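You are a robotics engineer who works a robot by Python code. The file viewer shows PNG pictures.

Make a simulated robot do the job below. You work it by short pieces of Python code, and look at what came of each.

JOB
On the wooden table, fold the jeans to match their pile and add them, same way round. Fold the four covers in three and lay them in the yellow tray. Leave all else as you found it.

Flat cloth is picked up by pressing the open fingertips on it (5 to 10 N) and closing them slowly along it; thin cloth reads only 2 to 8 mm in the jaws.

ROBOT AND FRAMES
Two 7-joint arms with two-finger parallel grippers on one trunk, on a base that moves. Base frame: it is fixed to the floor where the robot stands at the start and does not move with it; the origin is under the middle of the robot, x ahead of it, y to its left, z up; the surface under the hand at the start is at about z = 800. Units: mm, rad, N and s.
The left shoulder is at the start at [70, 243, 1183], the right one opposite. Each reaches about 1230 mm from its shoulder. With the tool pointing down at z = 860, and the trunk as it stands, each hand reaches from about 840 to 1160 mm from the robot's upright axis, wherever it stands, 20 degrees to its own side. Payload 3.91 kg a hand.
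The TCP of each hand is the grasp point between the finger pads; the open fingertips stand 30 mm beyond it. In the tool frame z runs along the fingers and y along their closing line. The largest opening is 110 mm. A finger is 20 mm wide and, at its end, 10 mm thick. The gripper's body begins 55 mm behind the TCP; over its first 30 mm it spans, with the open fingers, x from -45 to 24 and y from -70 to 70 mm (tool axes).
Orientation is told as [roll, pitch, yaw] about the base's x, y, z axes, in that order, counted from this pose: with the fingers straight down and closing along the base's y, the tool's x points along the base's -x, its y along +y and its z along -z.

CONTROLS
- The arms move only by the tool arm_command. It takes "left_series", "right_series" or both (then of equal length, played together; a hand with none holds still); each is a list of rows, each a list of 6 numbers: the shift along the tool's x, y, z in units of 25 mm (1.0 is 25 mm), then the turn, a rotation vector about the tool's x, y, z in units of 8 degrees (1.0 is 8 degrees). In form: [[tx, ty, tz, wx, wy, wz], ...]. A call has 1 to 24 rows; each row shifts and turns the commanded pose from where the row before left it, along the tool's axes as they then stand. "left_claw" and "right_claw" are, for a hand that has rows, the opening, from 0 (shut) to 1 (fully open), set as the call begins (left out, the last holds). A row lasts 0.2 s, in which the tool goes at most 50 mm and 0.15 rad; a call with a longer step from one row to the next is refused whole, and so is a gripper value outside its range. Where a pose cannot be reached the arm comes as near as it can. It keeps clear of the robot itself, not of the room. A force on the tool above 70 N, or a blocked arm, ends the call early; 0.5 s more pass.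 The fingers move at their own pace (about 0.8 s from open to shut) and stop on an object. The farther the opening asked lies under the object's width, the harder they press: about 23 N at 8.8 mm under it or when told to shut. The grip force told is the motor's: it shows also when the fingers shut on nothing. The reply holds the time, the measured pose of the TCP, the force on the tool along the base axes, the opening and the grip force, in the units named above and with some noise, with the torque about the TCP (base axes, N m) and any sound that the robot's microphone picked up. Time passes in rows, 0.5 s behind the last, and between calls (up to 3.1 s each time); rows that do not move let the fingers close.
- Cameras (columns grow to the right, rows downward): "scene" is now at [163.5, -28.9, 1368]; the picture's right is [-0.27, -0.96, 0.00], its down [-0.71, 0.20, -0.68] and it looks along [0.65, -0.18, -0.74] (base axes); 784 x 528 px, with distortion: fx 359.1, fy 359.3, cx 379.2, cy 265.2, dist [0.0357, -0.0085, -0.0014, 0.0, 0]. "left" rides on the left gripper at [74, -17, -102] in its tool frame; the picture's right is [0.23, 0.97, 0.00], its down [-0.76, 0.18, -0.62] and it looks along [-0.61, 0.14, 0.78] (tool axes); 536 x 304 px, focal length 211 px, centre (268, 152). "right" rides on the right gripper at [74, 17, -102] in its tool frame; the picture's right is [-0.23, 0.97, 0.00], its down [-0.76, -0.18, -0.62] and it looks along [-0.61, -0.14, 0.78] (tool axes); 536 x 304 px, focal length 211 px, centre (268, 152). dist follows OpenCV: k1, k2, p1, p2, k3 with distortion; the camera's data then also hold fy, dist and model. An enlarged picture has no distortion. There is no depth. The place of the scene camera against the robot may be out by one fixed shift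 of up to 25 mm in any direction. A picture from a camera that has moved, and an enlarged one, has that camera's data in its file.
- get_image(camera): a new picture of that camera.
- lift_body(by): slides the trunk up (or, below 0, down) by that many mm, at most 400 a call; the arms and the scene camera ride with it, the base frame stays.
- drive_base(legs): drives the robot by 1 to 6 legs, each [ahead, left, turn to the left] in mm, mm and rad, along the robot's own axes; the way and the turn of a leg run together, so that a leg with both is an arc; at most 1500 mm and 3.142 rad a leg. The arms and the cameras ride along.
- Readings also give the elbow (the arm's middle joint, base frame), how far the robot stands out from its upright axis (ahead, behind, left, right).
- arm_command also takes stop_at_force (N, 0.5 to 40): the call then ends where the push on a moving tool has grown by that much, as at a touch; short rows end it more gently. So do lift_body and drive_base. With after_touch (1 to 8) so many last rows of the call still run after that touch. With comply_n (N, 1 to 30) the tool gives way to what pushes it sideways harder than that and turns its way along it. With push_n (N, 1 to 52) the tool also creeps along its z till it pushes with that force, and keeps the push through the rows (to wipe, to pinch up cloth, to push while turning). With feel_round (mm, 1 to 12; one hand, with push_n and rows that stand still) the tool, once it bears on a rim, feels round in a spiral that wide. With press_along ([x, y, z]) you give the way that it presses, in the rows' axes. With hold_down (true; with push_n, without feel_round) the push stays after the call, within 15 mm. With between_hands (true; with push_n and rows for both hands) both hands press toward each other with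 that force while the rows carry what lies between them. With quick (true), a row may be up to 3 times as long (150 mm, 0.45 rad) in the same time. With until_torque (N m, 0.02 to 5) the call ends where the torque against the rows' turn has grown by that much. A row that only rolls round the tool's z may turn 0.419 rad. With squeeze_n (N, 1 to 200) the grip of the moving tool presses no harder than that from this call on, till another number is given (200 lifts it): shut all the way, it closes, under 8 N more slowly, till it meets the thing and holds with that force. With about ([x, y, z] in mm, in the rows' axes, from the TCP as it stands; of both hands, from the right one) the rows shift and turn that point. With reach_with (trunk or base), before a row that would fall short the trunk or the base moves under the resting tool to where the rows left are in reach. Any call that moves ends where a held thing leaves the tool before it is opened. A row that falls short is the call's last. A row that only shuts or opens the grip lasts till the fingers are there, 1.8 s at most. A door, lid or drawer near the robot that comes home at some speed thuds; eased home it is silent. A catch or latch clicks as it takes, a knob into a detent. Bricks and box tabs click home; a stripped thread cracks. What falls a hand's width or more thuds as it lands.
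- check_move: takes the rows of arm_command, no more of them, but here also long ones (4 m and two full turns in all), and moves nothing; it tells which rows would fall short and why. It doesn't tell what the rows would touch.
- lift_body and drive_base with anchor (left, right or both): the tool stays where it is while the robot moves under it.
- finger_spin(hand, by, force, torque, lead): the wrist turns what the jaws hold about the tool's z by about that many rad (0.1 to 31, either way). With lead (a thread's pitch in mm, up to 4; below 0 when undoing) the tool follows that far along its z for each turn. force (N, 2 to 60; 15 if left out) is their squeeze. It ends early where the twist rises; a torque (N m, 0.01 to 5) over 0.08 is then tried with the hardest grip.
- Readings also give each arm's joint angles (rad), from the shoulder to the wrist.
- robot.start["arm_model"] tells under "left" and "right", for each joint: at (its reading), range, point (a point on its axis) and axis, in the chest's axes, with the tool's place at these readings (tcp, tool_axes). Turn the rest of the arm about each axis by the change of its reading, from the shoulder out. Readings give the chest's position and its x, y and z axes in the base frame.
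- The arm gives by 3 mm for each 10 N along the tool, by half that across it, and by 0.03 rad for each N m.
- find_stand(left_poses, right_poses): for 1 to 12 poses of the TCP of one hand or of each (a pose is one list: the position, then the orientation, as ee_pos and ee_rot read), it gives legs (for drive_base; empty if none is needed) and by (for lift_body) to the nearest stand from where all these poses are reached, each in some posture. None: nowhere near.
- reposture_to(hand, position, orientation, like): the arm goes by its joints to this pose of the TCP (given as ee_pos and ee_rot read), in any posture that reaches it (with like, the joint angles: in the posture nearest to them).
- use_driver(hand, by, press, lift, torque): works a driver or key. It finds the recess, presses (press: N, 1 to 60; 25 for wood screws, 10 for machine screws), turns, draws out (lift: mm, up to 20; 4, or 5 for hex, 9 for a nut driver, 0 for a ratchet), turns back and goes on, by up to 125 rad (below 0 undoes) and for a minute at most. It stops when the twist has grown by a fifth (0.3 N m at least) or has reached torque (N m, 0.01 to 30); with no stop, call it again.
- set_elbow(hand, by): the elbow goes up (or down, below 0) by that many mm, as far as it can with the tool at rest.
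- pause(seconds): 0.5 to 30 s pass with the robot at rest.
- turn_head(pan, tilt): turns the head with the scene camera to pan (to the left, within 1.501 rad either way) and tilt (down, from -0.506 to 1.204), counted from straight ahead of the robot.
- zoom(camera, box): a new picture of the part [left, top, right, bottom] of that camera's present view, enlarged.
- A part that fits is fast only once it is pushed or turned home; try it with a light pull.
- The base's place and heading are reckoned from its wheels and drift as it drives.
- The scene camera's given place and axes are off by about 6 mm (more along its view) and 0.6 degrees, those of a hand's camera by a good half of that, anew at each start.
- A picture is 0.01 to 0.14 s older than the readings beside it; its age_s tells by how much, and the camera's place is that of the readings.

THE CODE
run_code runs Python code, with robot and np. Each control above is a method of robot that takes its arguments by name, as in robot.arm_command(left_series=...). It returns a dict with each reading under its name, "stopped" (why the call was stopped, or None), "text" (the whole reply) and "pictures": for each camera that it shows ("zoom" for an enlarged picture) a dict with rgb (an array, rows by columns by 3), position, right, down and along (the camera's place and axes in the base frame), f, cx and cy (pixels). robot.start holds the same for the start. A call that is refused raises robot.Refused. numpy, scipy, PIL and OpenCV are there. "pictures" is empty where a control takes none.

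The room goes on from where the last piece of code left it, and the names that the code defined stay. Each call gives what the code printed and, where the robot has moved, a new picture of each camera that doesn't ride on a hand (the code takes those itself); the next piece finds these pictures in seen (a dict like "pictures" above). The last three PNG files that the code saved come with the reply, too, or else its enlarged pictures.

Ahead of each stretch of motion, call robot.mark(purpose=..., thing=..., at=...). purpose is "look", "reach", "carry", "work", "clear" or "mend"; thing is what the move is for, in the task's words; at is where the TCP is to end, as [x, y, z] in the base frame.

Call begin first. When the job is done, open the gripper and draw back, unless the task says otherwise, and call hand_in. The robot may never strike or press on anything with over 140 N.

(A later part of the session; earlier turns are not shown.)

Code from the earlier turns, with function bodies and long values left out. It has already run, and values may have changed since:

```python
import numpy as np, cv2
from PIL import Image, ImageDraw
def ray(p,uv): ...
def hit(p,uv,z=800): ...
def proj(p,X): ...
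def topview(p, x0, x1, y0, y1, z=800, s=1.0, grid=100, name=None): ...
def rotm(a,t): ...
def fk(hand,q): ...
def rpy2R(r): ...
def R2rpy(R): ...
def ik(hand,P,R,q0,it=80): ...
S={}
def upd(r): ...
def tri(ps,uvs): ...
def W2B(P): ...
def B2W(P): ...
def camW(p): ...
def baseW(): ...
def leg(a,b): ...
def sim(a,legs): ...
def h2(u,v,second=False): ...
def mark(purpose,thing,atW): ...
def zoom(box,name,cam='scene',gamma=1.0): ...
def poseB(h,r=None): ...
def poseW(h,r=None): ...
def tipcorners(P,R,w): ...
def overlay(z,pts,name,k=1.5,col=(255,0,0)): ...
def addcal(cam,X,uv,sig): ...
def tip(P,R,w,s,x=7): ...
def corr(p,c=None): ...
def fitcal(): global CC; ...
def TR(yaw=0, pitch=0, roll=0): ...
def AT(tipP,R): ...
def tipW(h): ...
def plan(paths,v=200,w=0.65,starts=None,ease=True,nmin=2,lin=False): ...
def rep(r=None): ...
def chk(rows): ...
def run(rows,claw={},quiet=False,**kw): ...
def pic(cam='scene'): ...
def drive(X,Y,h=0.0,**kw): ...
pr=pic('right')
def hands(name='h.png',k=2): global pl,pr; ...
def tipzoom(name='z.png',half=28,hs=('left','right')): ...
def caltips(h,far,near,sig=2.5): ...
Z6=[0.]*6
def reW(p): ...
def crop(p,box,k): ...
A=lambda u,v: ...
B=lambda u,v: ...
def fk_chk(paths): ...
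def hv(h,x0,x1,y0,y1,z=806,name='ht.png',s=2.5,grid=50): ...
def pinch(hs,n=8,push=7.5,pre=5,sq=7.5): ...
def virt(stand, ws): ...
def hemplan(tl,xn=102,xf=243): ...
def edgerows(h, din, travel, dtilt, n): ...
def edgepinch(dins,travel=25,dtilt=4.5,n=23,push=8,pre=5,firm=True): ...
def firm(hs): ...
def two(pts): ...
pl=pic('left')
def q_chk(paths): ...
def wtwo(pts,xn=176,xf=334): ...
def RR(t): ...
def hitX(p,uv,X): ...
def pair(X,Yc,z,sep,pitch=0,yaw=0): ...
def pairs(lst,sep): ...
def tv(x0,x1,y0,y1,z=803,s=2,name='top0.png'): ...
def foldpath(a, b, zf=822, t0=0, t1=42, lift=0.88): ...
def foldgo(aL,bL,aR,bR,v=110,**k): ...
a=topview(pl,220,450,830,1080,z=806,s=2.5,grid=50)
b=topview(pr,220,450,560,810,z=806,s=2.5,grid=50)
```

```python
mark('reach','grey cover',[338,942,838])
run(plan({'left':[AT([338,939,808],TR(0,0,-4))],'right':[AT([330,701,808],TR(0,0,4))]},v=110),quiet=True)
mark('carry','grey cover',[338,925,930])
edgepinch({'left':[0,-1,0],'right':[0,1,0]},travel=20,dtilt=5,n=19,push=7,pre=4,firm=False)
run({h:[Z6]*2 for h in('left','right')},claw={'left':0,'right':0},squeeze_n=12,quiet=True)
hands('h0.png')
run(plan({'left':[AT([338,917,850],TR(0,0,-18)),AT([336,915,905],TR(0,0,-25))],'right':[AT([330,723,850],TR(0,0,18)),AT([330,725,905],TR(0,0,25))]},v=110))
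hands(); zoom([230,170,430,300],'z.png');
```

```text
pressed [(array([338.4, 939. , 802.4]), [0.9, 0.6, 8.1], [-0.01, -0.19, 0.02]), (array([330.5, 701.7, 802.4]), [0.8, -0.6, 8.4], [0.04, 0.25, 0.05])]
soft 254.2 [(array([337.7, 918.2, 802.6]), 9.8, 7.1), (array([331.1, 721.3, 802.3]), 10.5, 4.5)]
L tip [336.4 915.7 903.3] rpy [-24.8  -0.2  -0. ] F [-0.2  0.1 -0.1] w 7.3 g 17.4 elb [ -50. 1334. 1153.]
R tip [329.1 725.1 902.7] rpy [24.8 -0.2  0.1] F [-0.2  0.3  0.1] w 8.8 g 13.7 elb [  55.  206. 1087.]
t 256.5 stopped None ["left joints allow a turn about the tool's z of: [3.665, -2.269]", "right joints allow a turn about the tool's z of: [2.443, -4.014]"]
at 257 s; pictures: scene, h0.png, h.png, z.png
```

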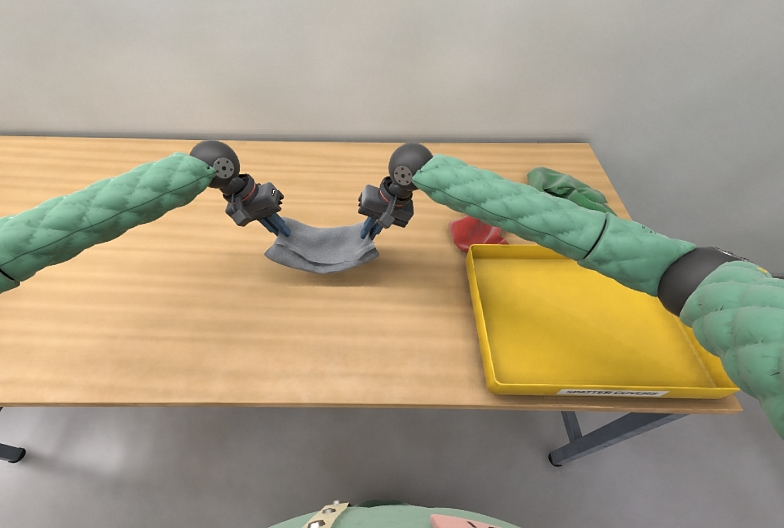

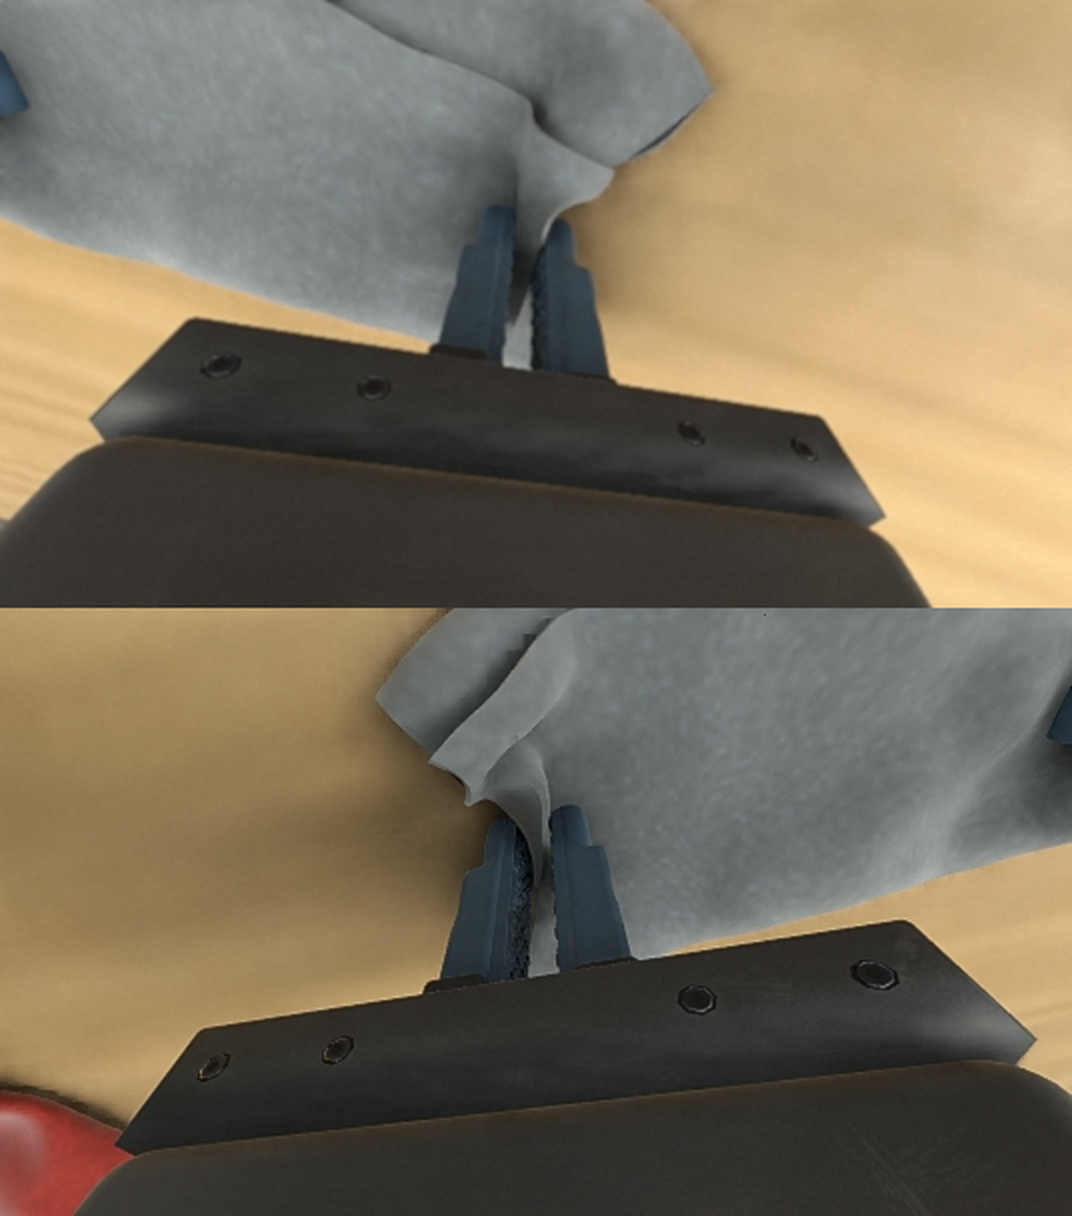

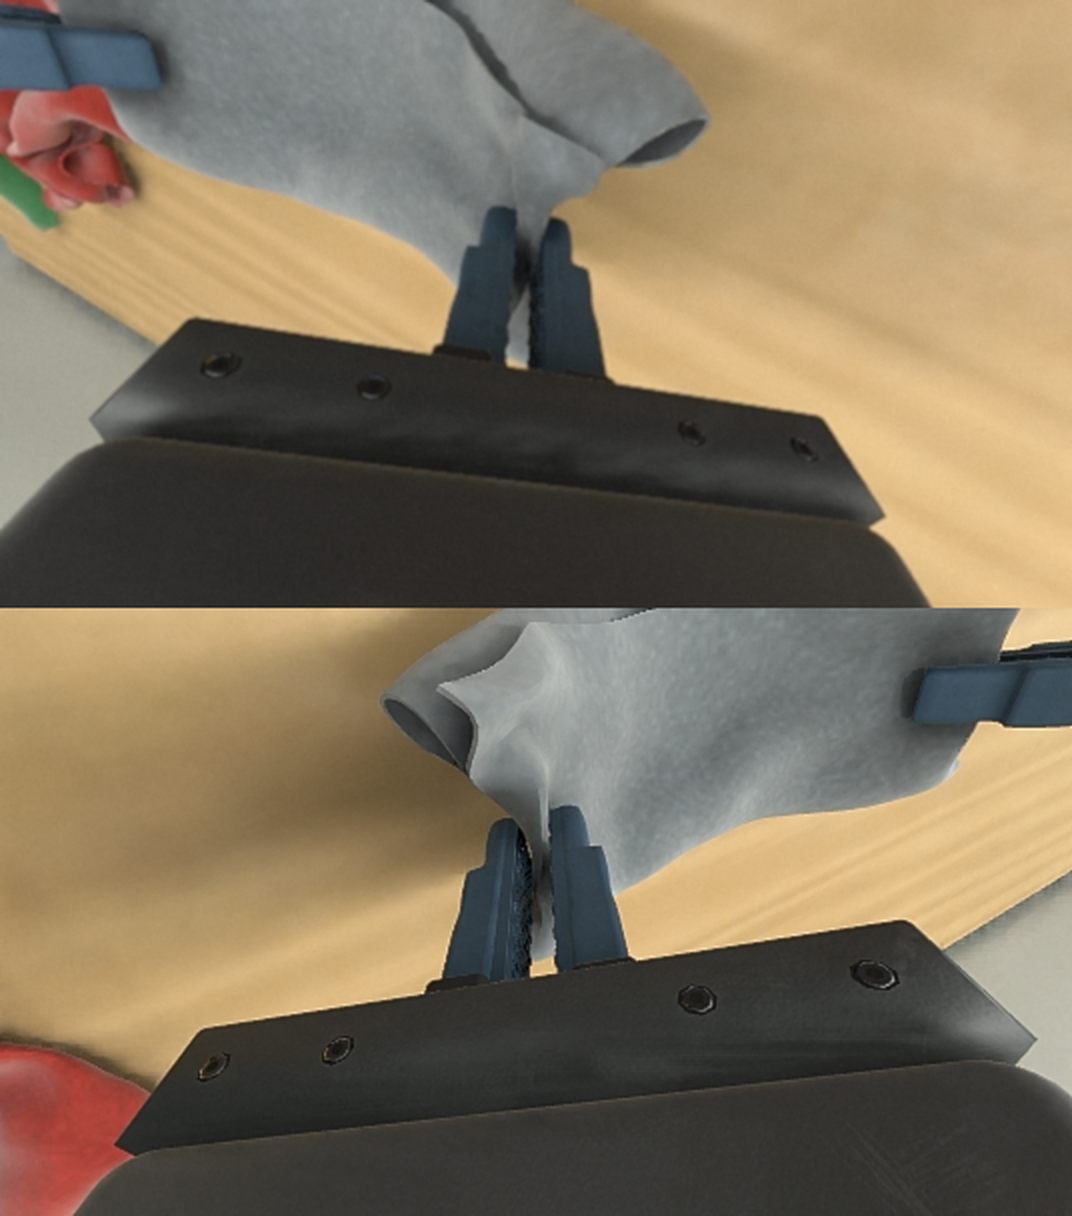

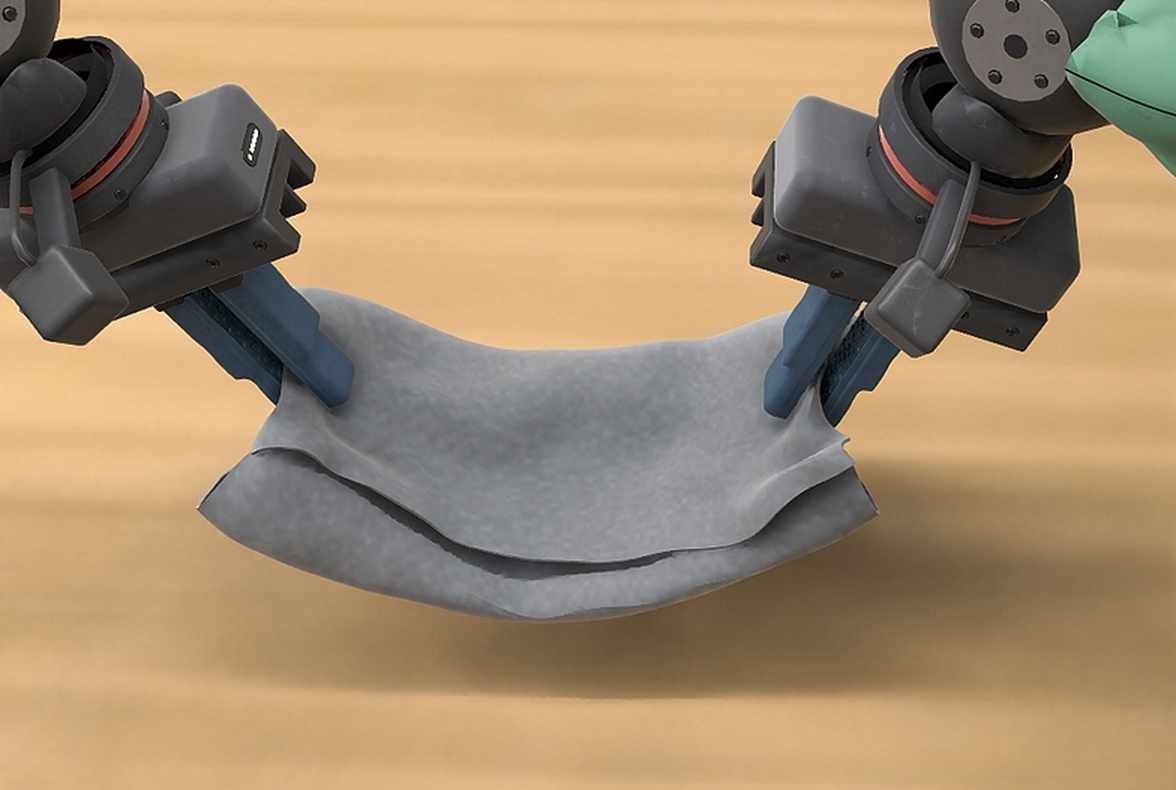

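```python
zt=tv(-60,450,-80,540,z=804,s=1.6)
for X in(258,95):
    print(X,q_chk({'left':[AT([300,620,930],TR(0,0,-25)),AT([X,334,920],TR(0,0,-25)),AT([X,337,815],TR(0,0,-28))],'right':[AT([300,430,930],TR(0,0,25)),AT([X,144,920],TR(0,0,25)),AT([X,141,815],TR(0,0,28))]}))
```

```text
258 OK
95 OK
at 257 s; pictures: scene, top0.png
```

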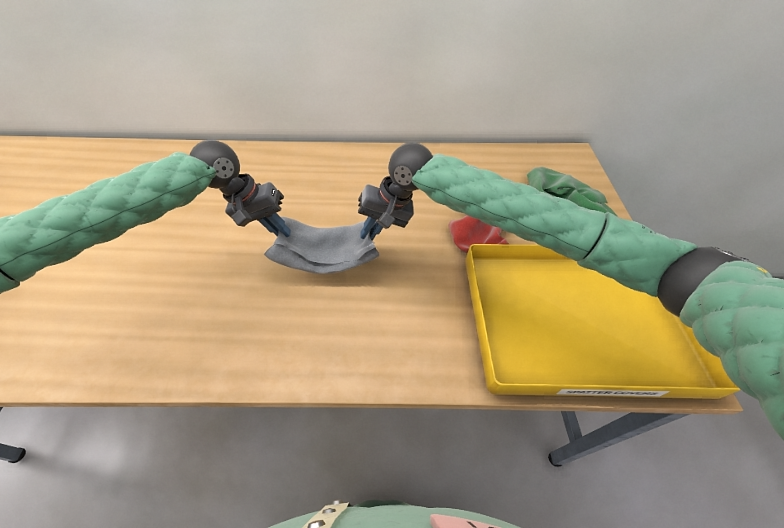

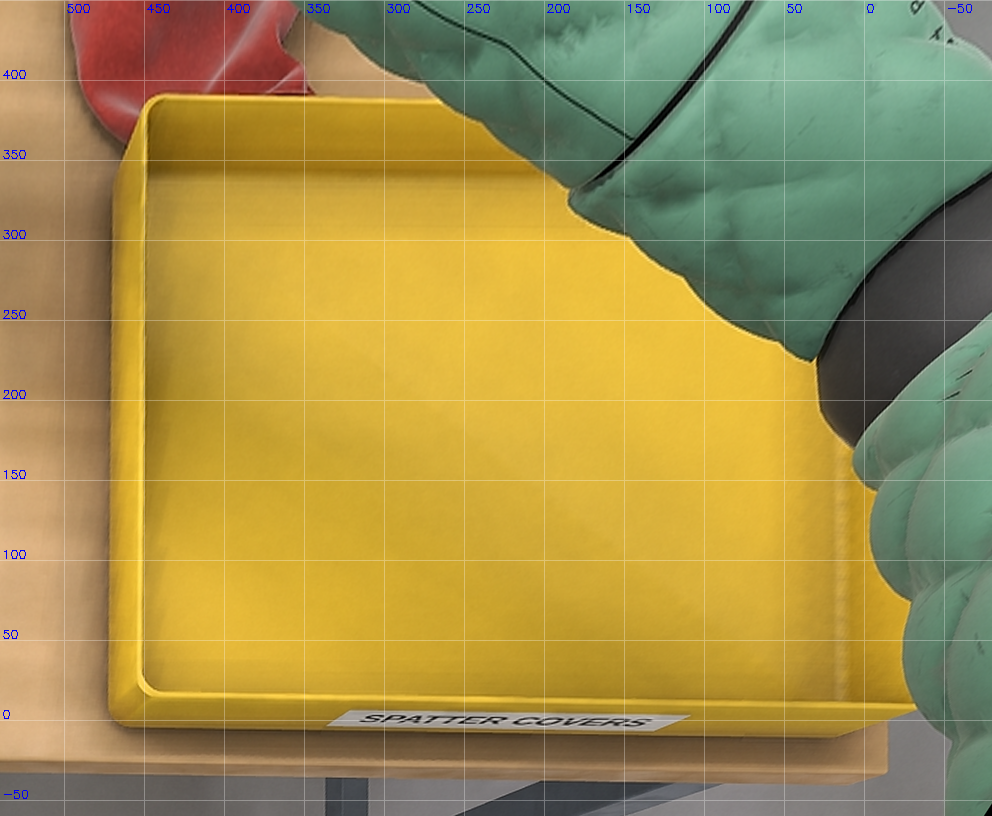

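```python
def totray(XL,XR,Yc,sep,zf,zc=935):
    l=tipW('left'); r_=tipW('right'); s0=(l[1]-r_[1])/2; yc=(l[1]+r_[1])/2
    def P(f,z,s,t):
        y=yc+(Yc-yc)*f
        return AT([l[0]+(XL-l[0])*f,y+s,z],TR(0,0,-t)),AT([r_[0]+(XR-r_[0])*f,y-s,z],TR(0,0,t))
    ps=[P(.3,zc,s0,25),P(.85,zc,s0,25),P(1,zf+65,s0,26),P(1,zf,sep/2,28)]
    rows=plan({'left':[p[0] for p in ps],'right':[p[1] for p in ps]},v=180)
    if 'every row' in chk(rows): return run(rows)
mark('carry','grey cover',[261,350,845])
totray(261,253,238,199,819)
hands(); tv(-60,450,-80,540,z=810,s=1.6);
```

```text
20 rows: every row is in reach
L tip [260.8 337.4 821.2] rpy [-28.2   0.    0.3] F [-0.5 -0.1  0.2] w 7.3 g 16.5 elb [  88.  920. 1030.]
R tip [254.2 139.  817.7] rpy [28.3  0.3  0.3] F [-0.1 -0.1  0.4] w 8.7 g 12.7 elb [-202.  -58. 1218.]
t 261.8 stopped None ["left joints allow a turn about the tool's z of: [4.363, -2.094]", "right joints allow a turn about the tool's z of: [2.967, -2.967]"]
at 262 s; pictures: scene, h.png, top0.png
```

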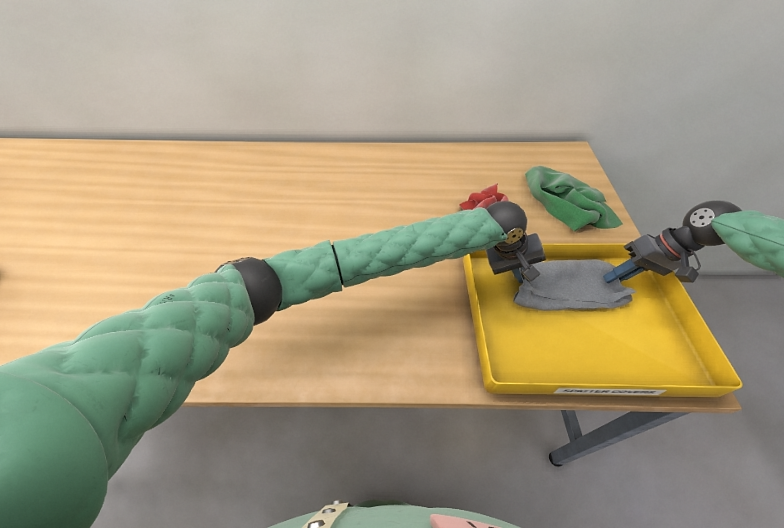

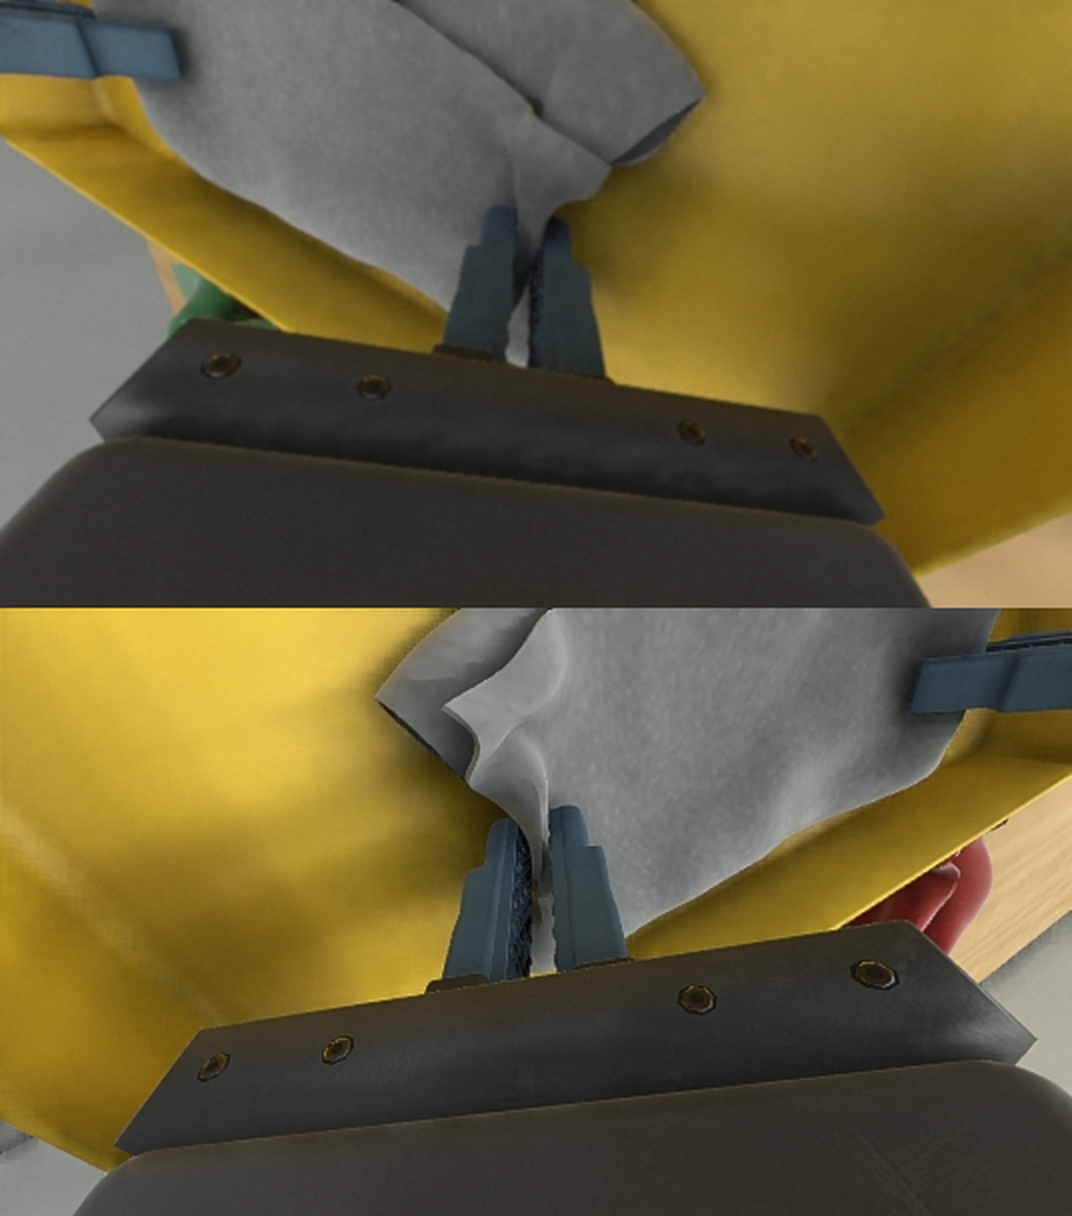

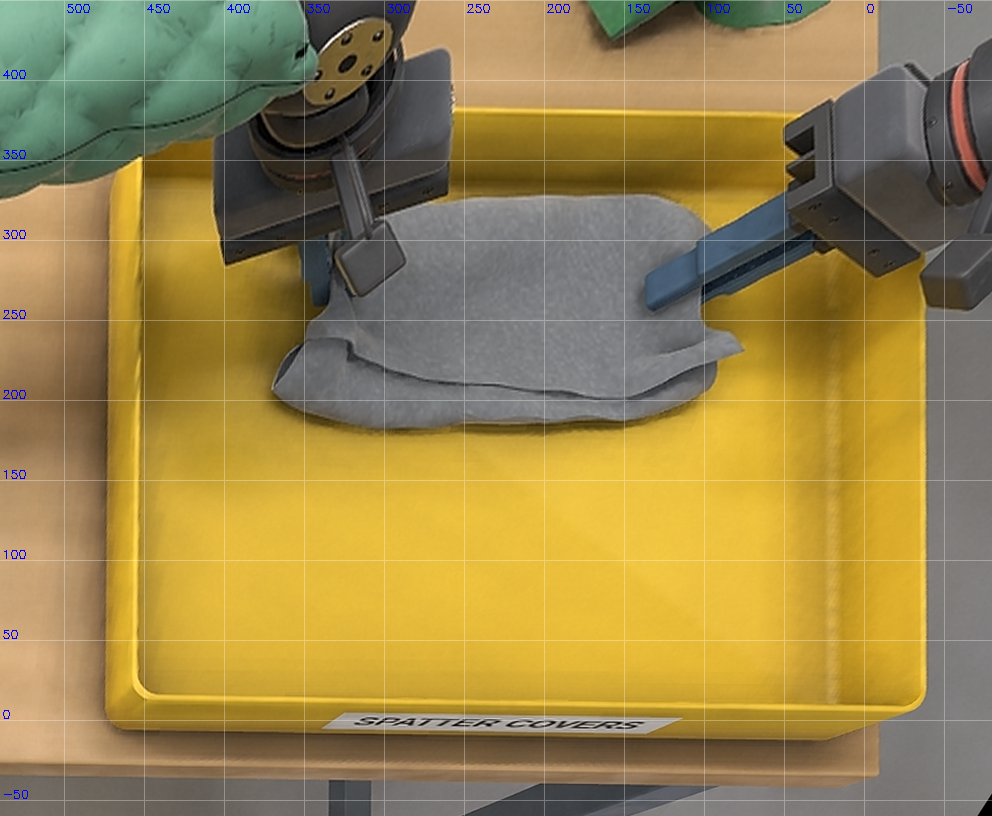

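```python
def trayrelease(endL=None,endR=None):
    l=tipW('left'); r_=tipW('right')
    run({'left':[Z6],'right':[Z6]},claw={'left':.27,'right':.27},quiet=True)
    L=[AT(l+[0,28,22],TR(0,0,-28)),AT(l+[0,45,75],TR(0,0,-22))]; R_=[AT(r_+[0,-28,22],TR(0,0,28)),AT(r_+[0,-45,75],TR(0,0,22))]
    if endL: L.append(endL); R_.append(endR)
    rows=plan({'left':L,'right':R_},v=170)
    if 'every row' in chk(rows): return run(rows)
mark('clear','grey cover',[400,600,990])
trayrelease(AT([400,620,960],TR(-45,0,-8)),AT([370,230,960],TR(45,0,8)))
tv(-60,450,-80,540,z=810,s=1.6)
zc=corr(zoom([440,160,560,262],'z.png'))
hands()
```

```text
13 rows: every row is in reach
L tip [400.4 619.  960.4] rpy [ -5.5  -5.7 -45.3] F [-0.4 -0.1 -0.2] w 29.2 g 0.0 elb [ 155. 1095. 1190.]
R tip [368.7 230.3 960.5] rpy [ 5.4 -5.8 44.5] F [ 0.2  0.4 -0.1] w 29.7 g 0.0 elb [ -93.  -16. 1218.]
t 265.7 stopped None ["left joints allow a turn about the tool's z of: [3.316, -3.142]", "right joints allow a turn about the tool's z of: [3.316, -2.618]"]
at 266 s; pictures: scene, top0.png, z.png, h.png
```

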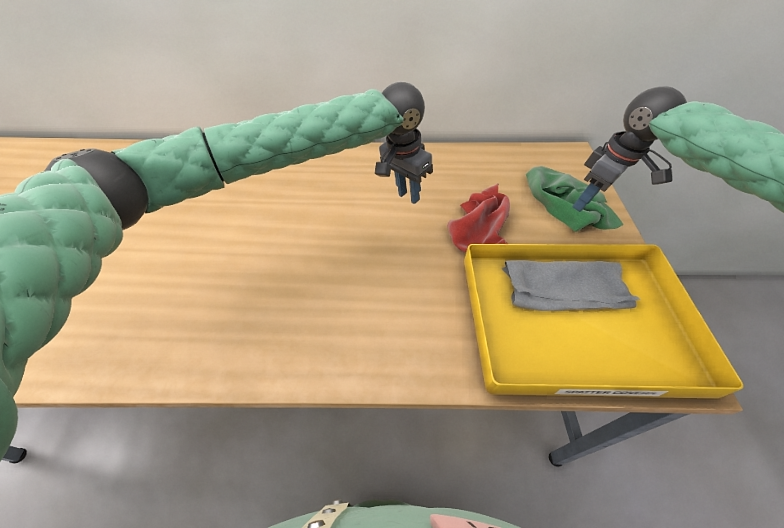

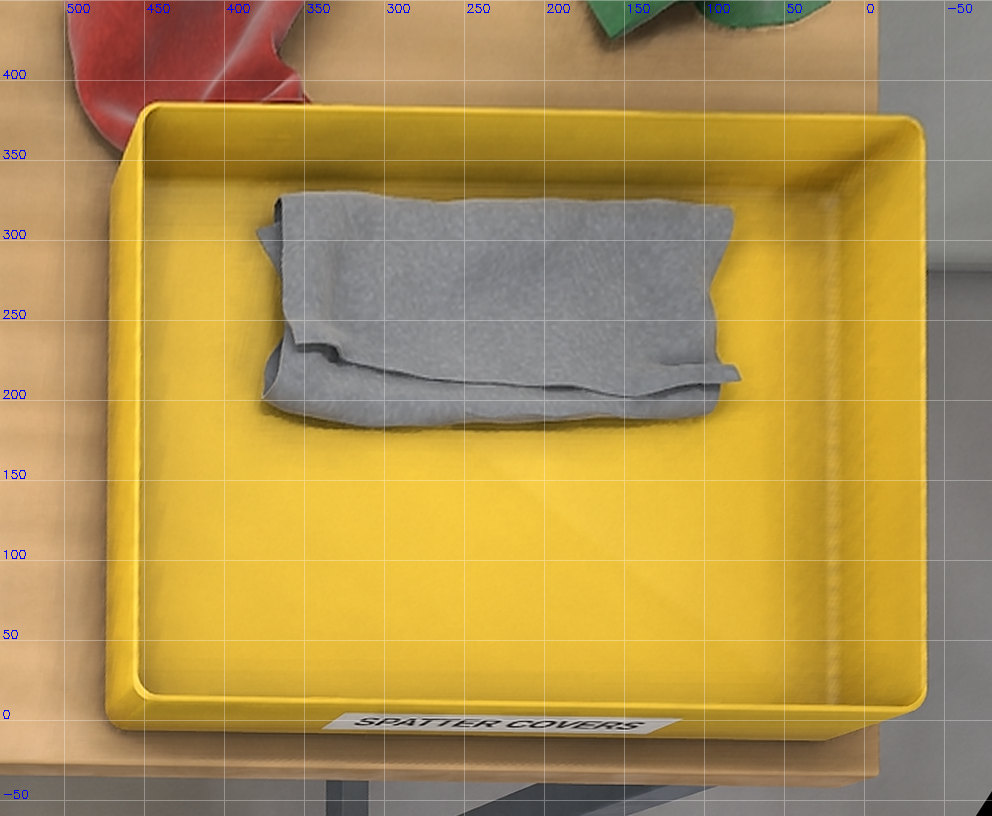

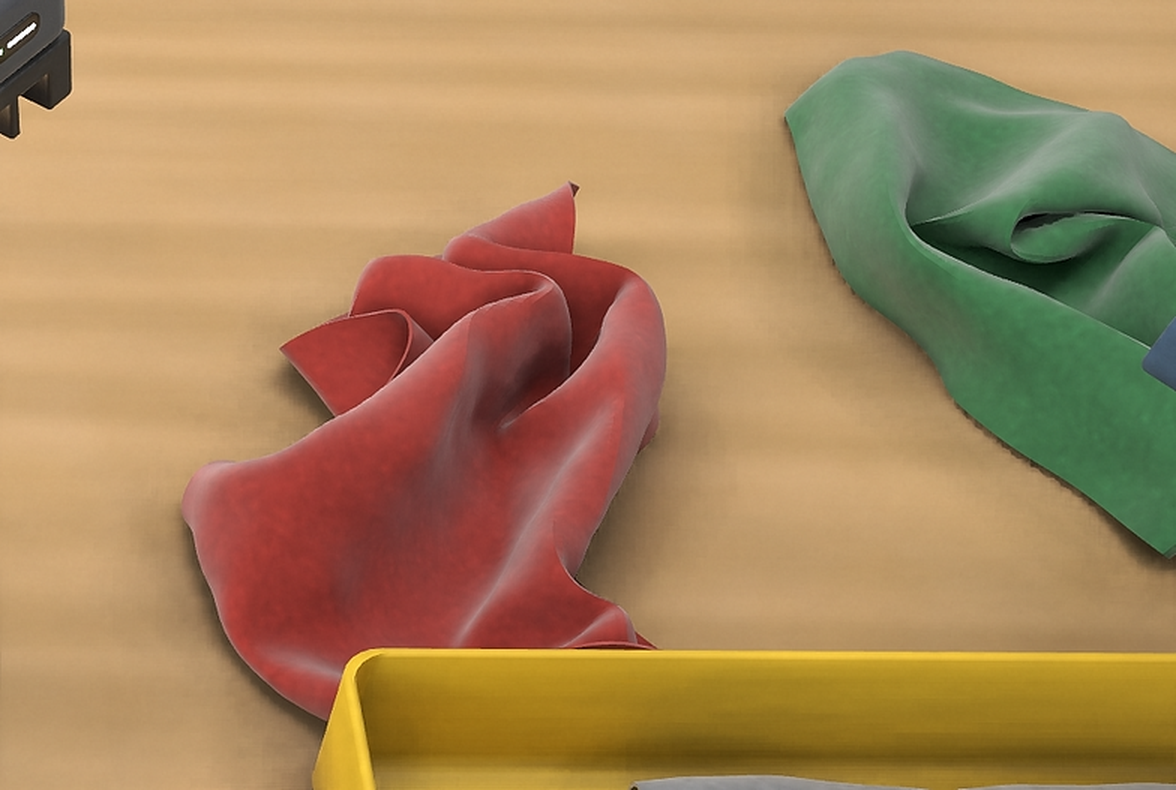

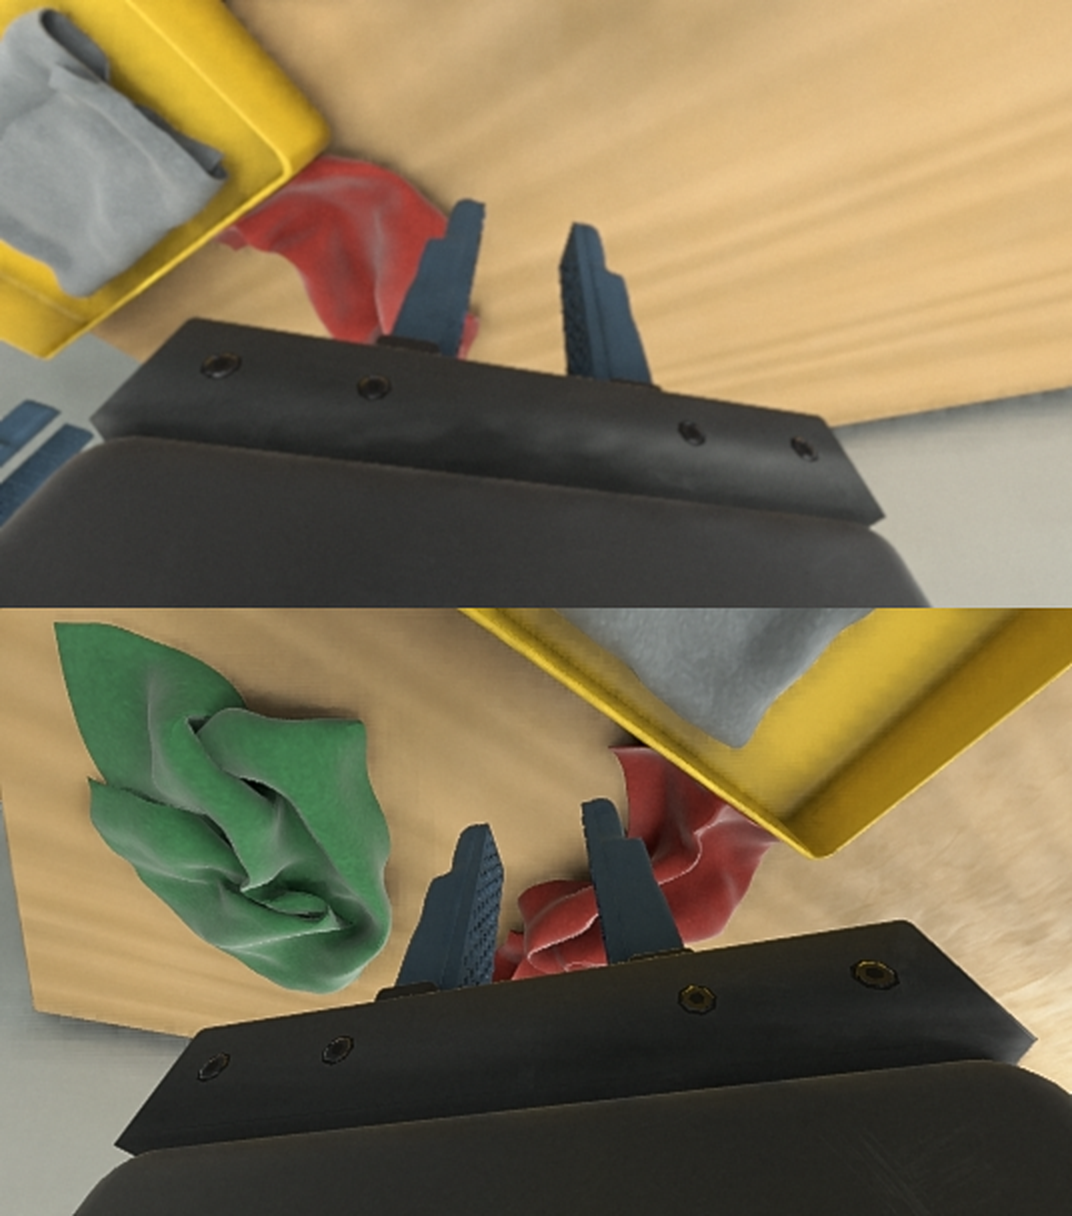

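```python
print(hit(zc,[B(575,185),B(280,348)],808).round(), hit(pic(),[[555,462]],0).round())
mark('reach','red cover',[530,490,950])
drive(-380,490,0.0,anchor='right')
rows=plan({'left':[AT([520,490,925],TR(-75))],'right':[AT([590,310,925],TR(95))]},v=200,w=.72)
if 'every row' in chk(rows): run(rows,claw={'left':.42,'right':.42})
hands(); q=pic(); u,v=proj(q,[[530,400,820]])[0]
zc=corr(zoom([int(u-70),int(v-50),int(u+70),int(v+44)],'z.png'))
```

```text
[[623. 325. 808.]
 [534. 453. 808.]] [[-17.  32.   0.]]
base [-376.64   500.263   -0.   ] None []
8 rows: every row is in reach
L tip [519.7 490.3 925.4] rpy [ -0.2  -0.2 -75. ] F [-0.3  0.   0.2] w 46.4 g 0.1 elb [ 191.  877. 1218.]
R tip [589.4 310.2 925.6] rpy [ 0.  0. 95.] F [0.4 0.2 0.1] w 46.6 g 0.1 elb [ 155.   42. 1195.]
t 272.5 stopped None ["left joints allow a turn about the tool's z of: [2.618, -3.491]", "right joints allow a turn about the tool's z of: [4.712, -1.92]"]
at 272 s; pictures: scene, h.png, z.png
```

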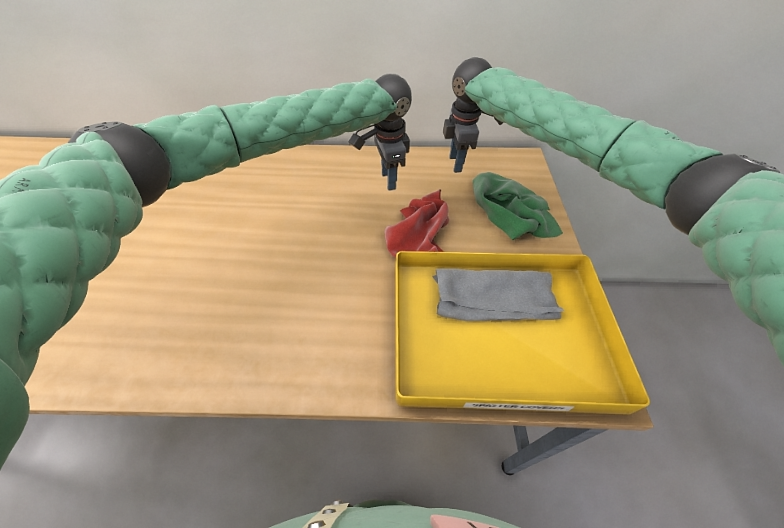

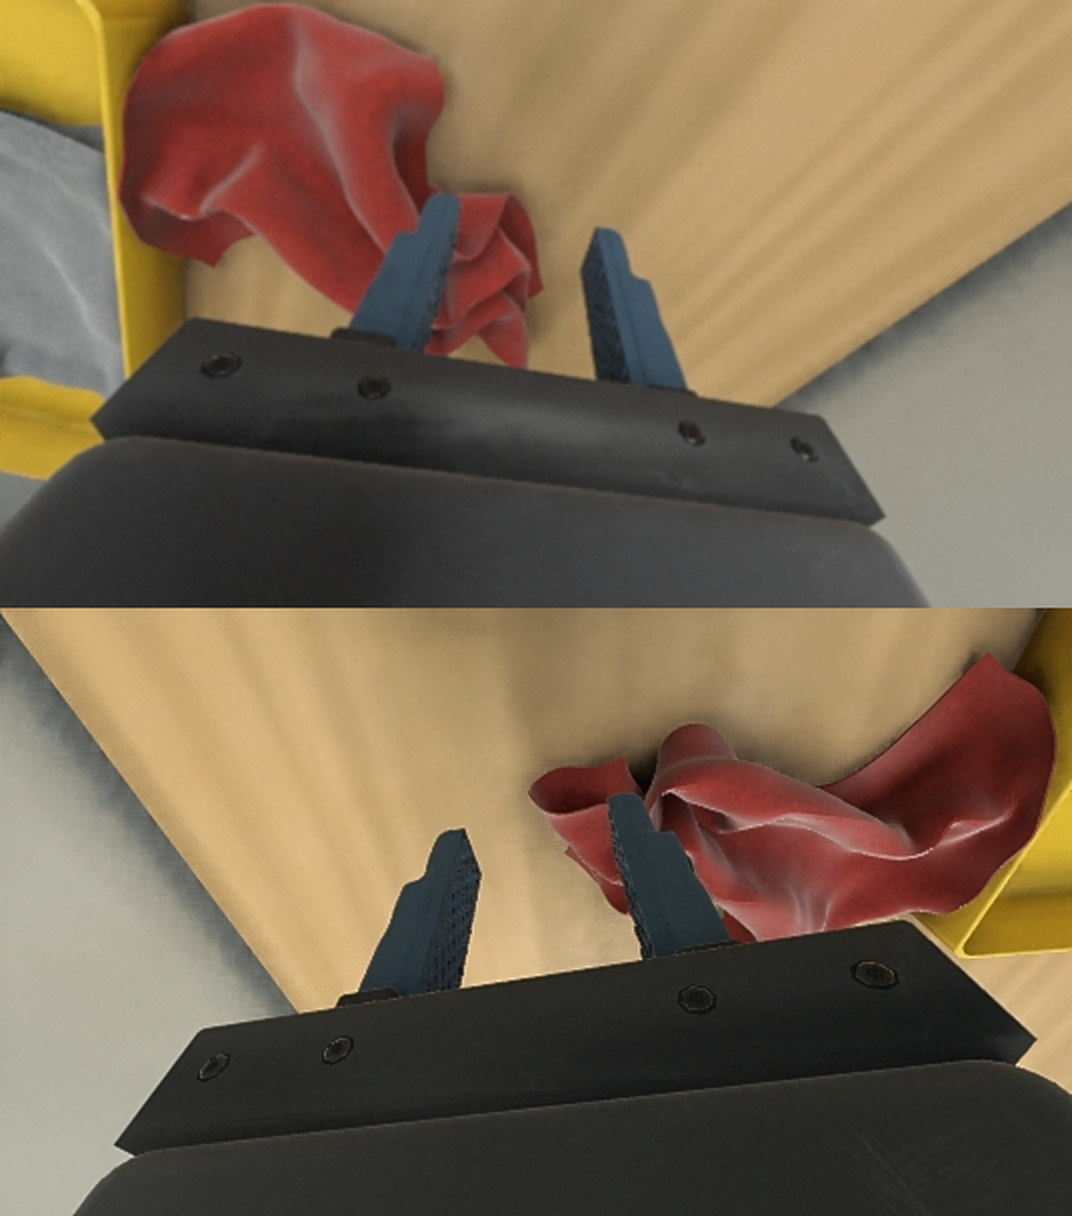

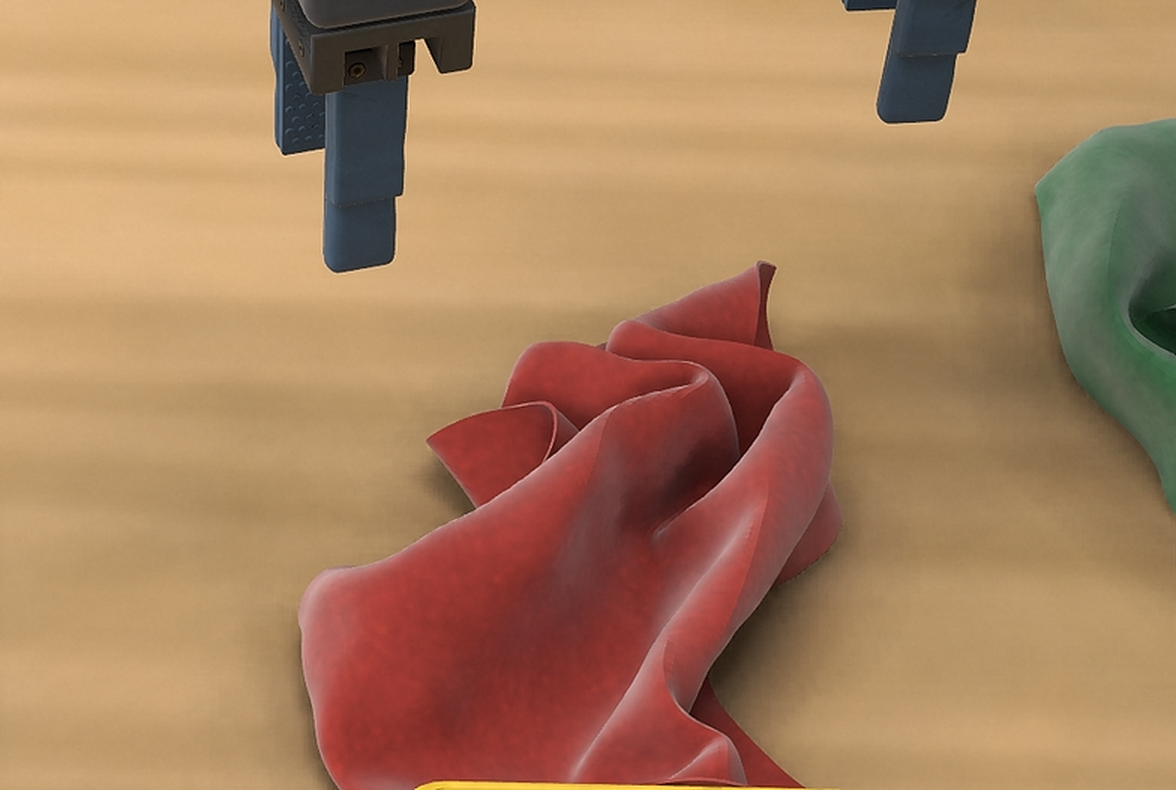

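```python
zl=zoom([40,0,300,200],'z1.png',cam='left',gamma=.7)
zr=zoom([255,10,536,180],'z2.png',cam='right',gamma=.7)
zl2=zoom([200,80,290,190],'z3.png',cam='left',gamma=.7)
```

```text
at 272 s; pictures: z1.png, z2.png, z3.png
```

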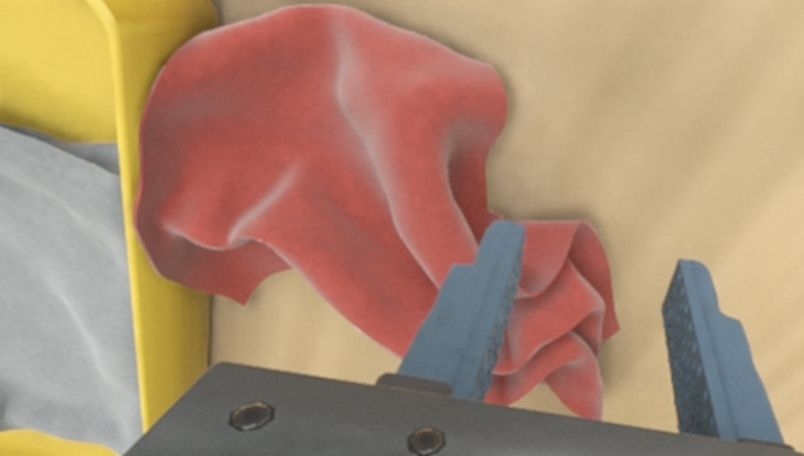

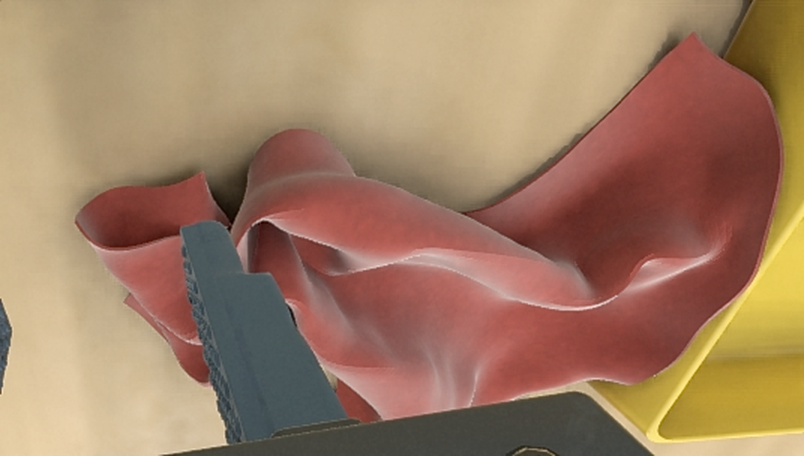

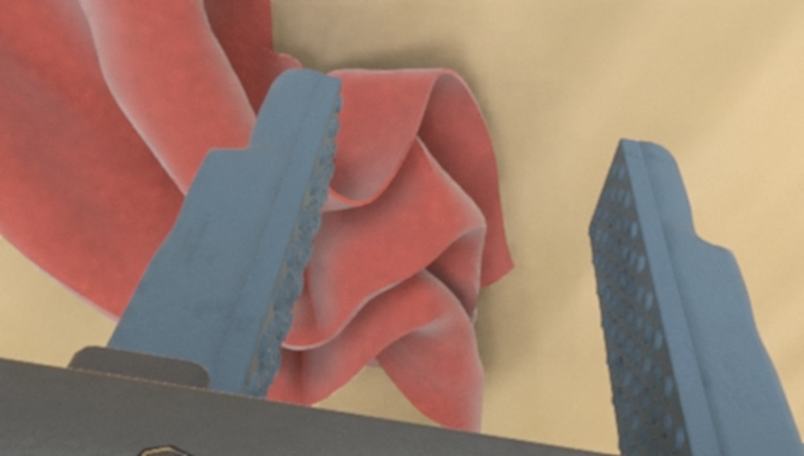

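```python
print(tri([zl,zr],[B(245,303),B(693,33)]))
print(hit(zr,[B(693,33),B(640,85),B(560,155),B(470,212),B(730,62),B(765,92),B(725,55),B(752,0)],803).round())
print(hit(zr,[B(203,173),B(125,298)],803).round(), hit(zl2,[B(513,268)],803).round())
topview(pr,330,650,280,520,z=803,s=3,grid=50,name='ht.png');
```

```text
(array([356.04399005, 298.14476927, 805.01337961]), [2.6, 2.6])
[[351. 298. 803.]
 [363. 315. 803.]
 [384. 340. 803.]
 [416. 361. 803.]
 [331. 311. 803.]
 [311. 325. 803.]
 [334. 308. 803.]
 [335. 290. 803.]]
[[539. 326. 803.]
 [580. 384. 803.]] [[578. 393. 803.]]
at 272 s; pictures: ht.png
```

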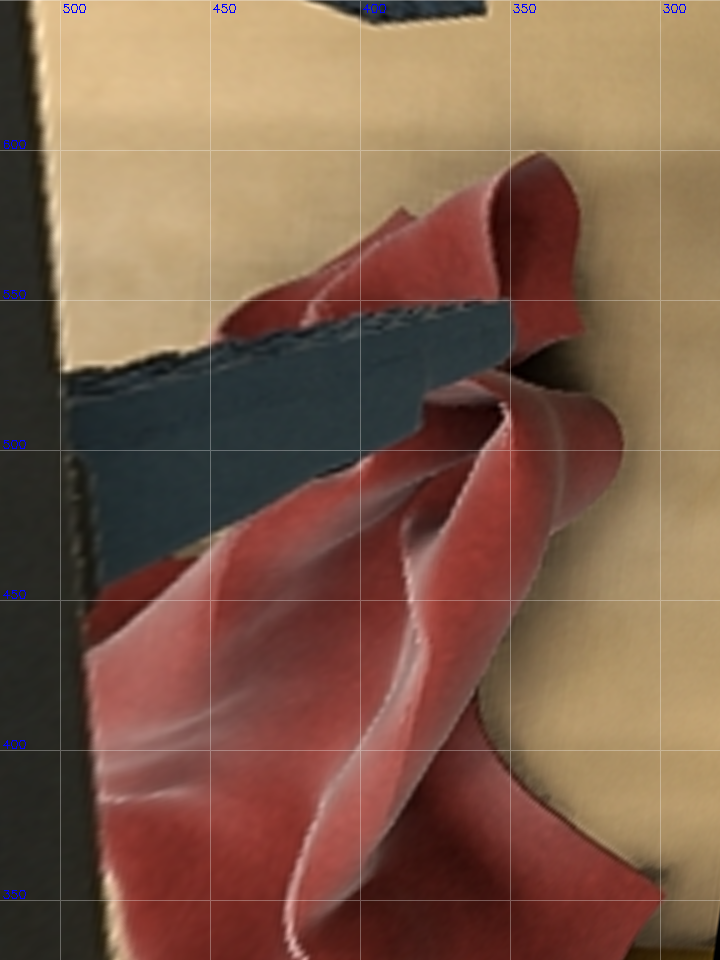

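```python
for zz in(845,852,860):
    print(zz,hit(zr,[B(715,322),B(650,425),B(770,225)],zz).round(1).tolist(),hit(zl,[B(120,100),B(135,300),B(143,420)],zz).round(1).tolist())
print(hit(zl,[B(212,300),B(210,360)],801).round(), hit(zr,[B(725,55),B(750,5)],801).round())
```

```text
845 [[321.1, 408.7, 845.0], [320.0, 471.9, 845.0], [324.4, 362.6, 845.0]] [[329.1, 425.3, 845.0], [327.2, 315.4, 845.0], [324.8, 208.9, 845.0]]
852 [[329.6, 402.9, 852.0], [328.5, 464.1, 852.0], [332.8, 358.4, 852.0]] [[334.2, 429.7, 852.0], [332.3, 323.4, 852.0], [330.0, 220.4, 852.0]]
860 [[339.3, 396.4, 860.0], [338.2, 455.1, 860.0], [342.4, 353.6, 860.0]] [[340.0, 434.7, 860.0], [338.3, 332.5, 860.0], [336.0, 233.5, 860.0]]
[[338. 289. 801.]
 [338. 232. 801.]] [[333. 309. 801.]
 [332. 292. 801.]]
at 272 s; pictures: none, as the robot has not moved
```

```python
mark('reach','red cover',[358,314,835])
rows=plan({'right':[AT([400,305,905],TR(15)),AT([359,313,865],TR(0)),AT([359,313,807],TR(0))],'left':[AT([480,680,950],TR(-88,0,-25)),AT([465,730,960],TR(-90,0,-35)),AT([460,760,965],TR(-90,0,-42))]},v=170,w=.72)
if 'every row' in chk(rows):
    run(rows)
    hv('right',300,480,220,420,z=803,s=3)
```

```text
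15 rows: every row is in reach
L tip [459.6 759.7 964.7] rpy [  0.  -41.7 -89.9] F [-0.6  0.1  0.4] w 46.4 g 0.0 elb [   6. 1134. 1184.]
R tip [359.7 313.5 806.2] rpy [-0.2 -0.1  0.1] F [-0.1  0.5  0.1] w 46.6 g 0.1 elb [  15.  -57. 1076.]
t 276.6 stopped None ["left joints allow a turn about the tool's z of: [1.745, -4.363]", "right joints allow a turn about the tool's z of: [2.967, -4.014]"]
at 277 s; pictures: scene, ht.png
```

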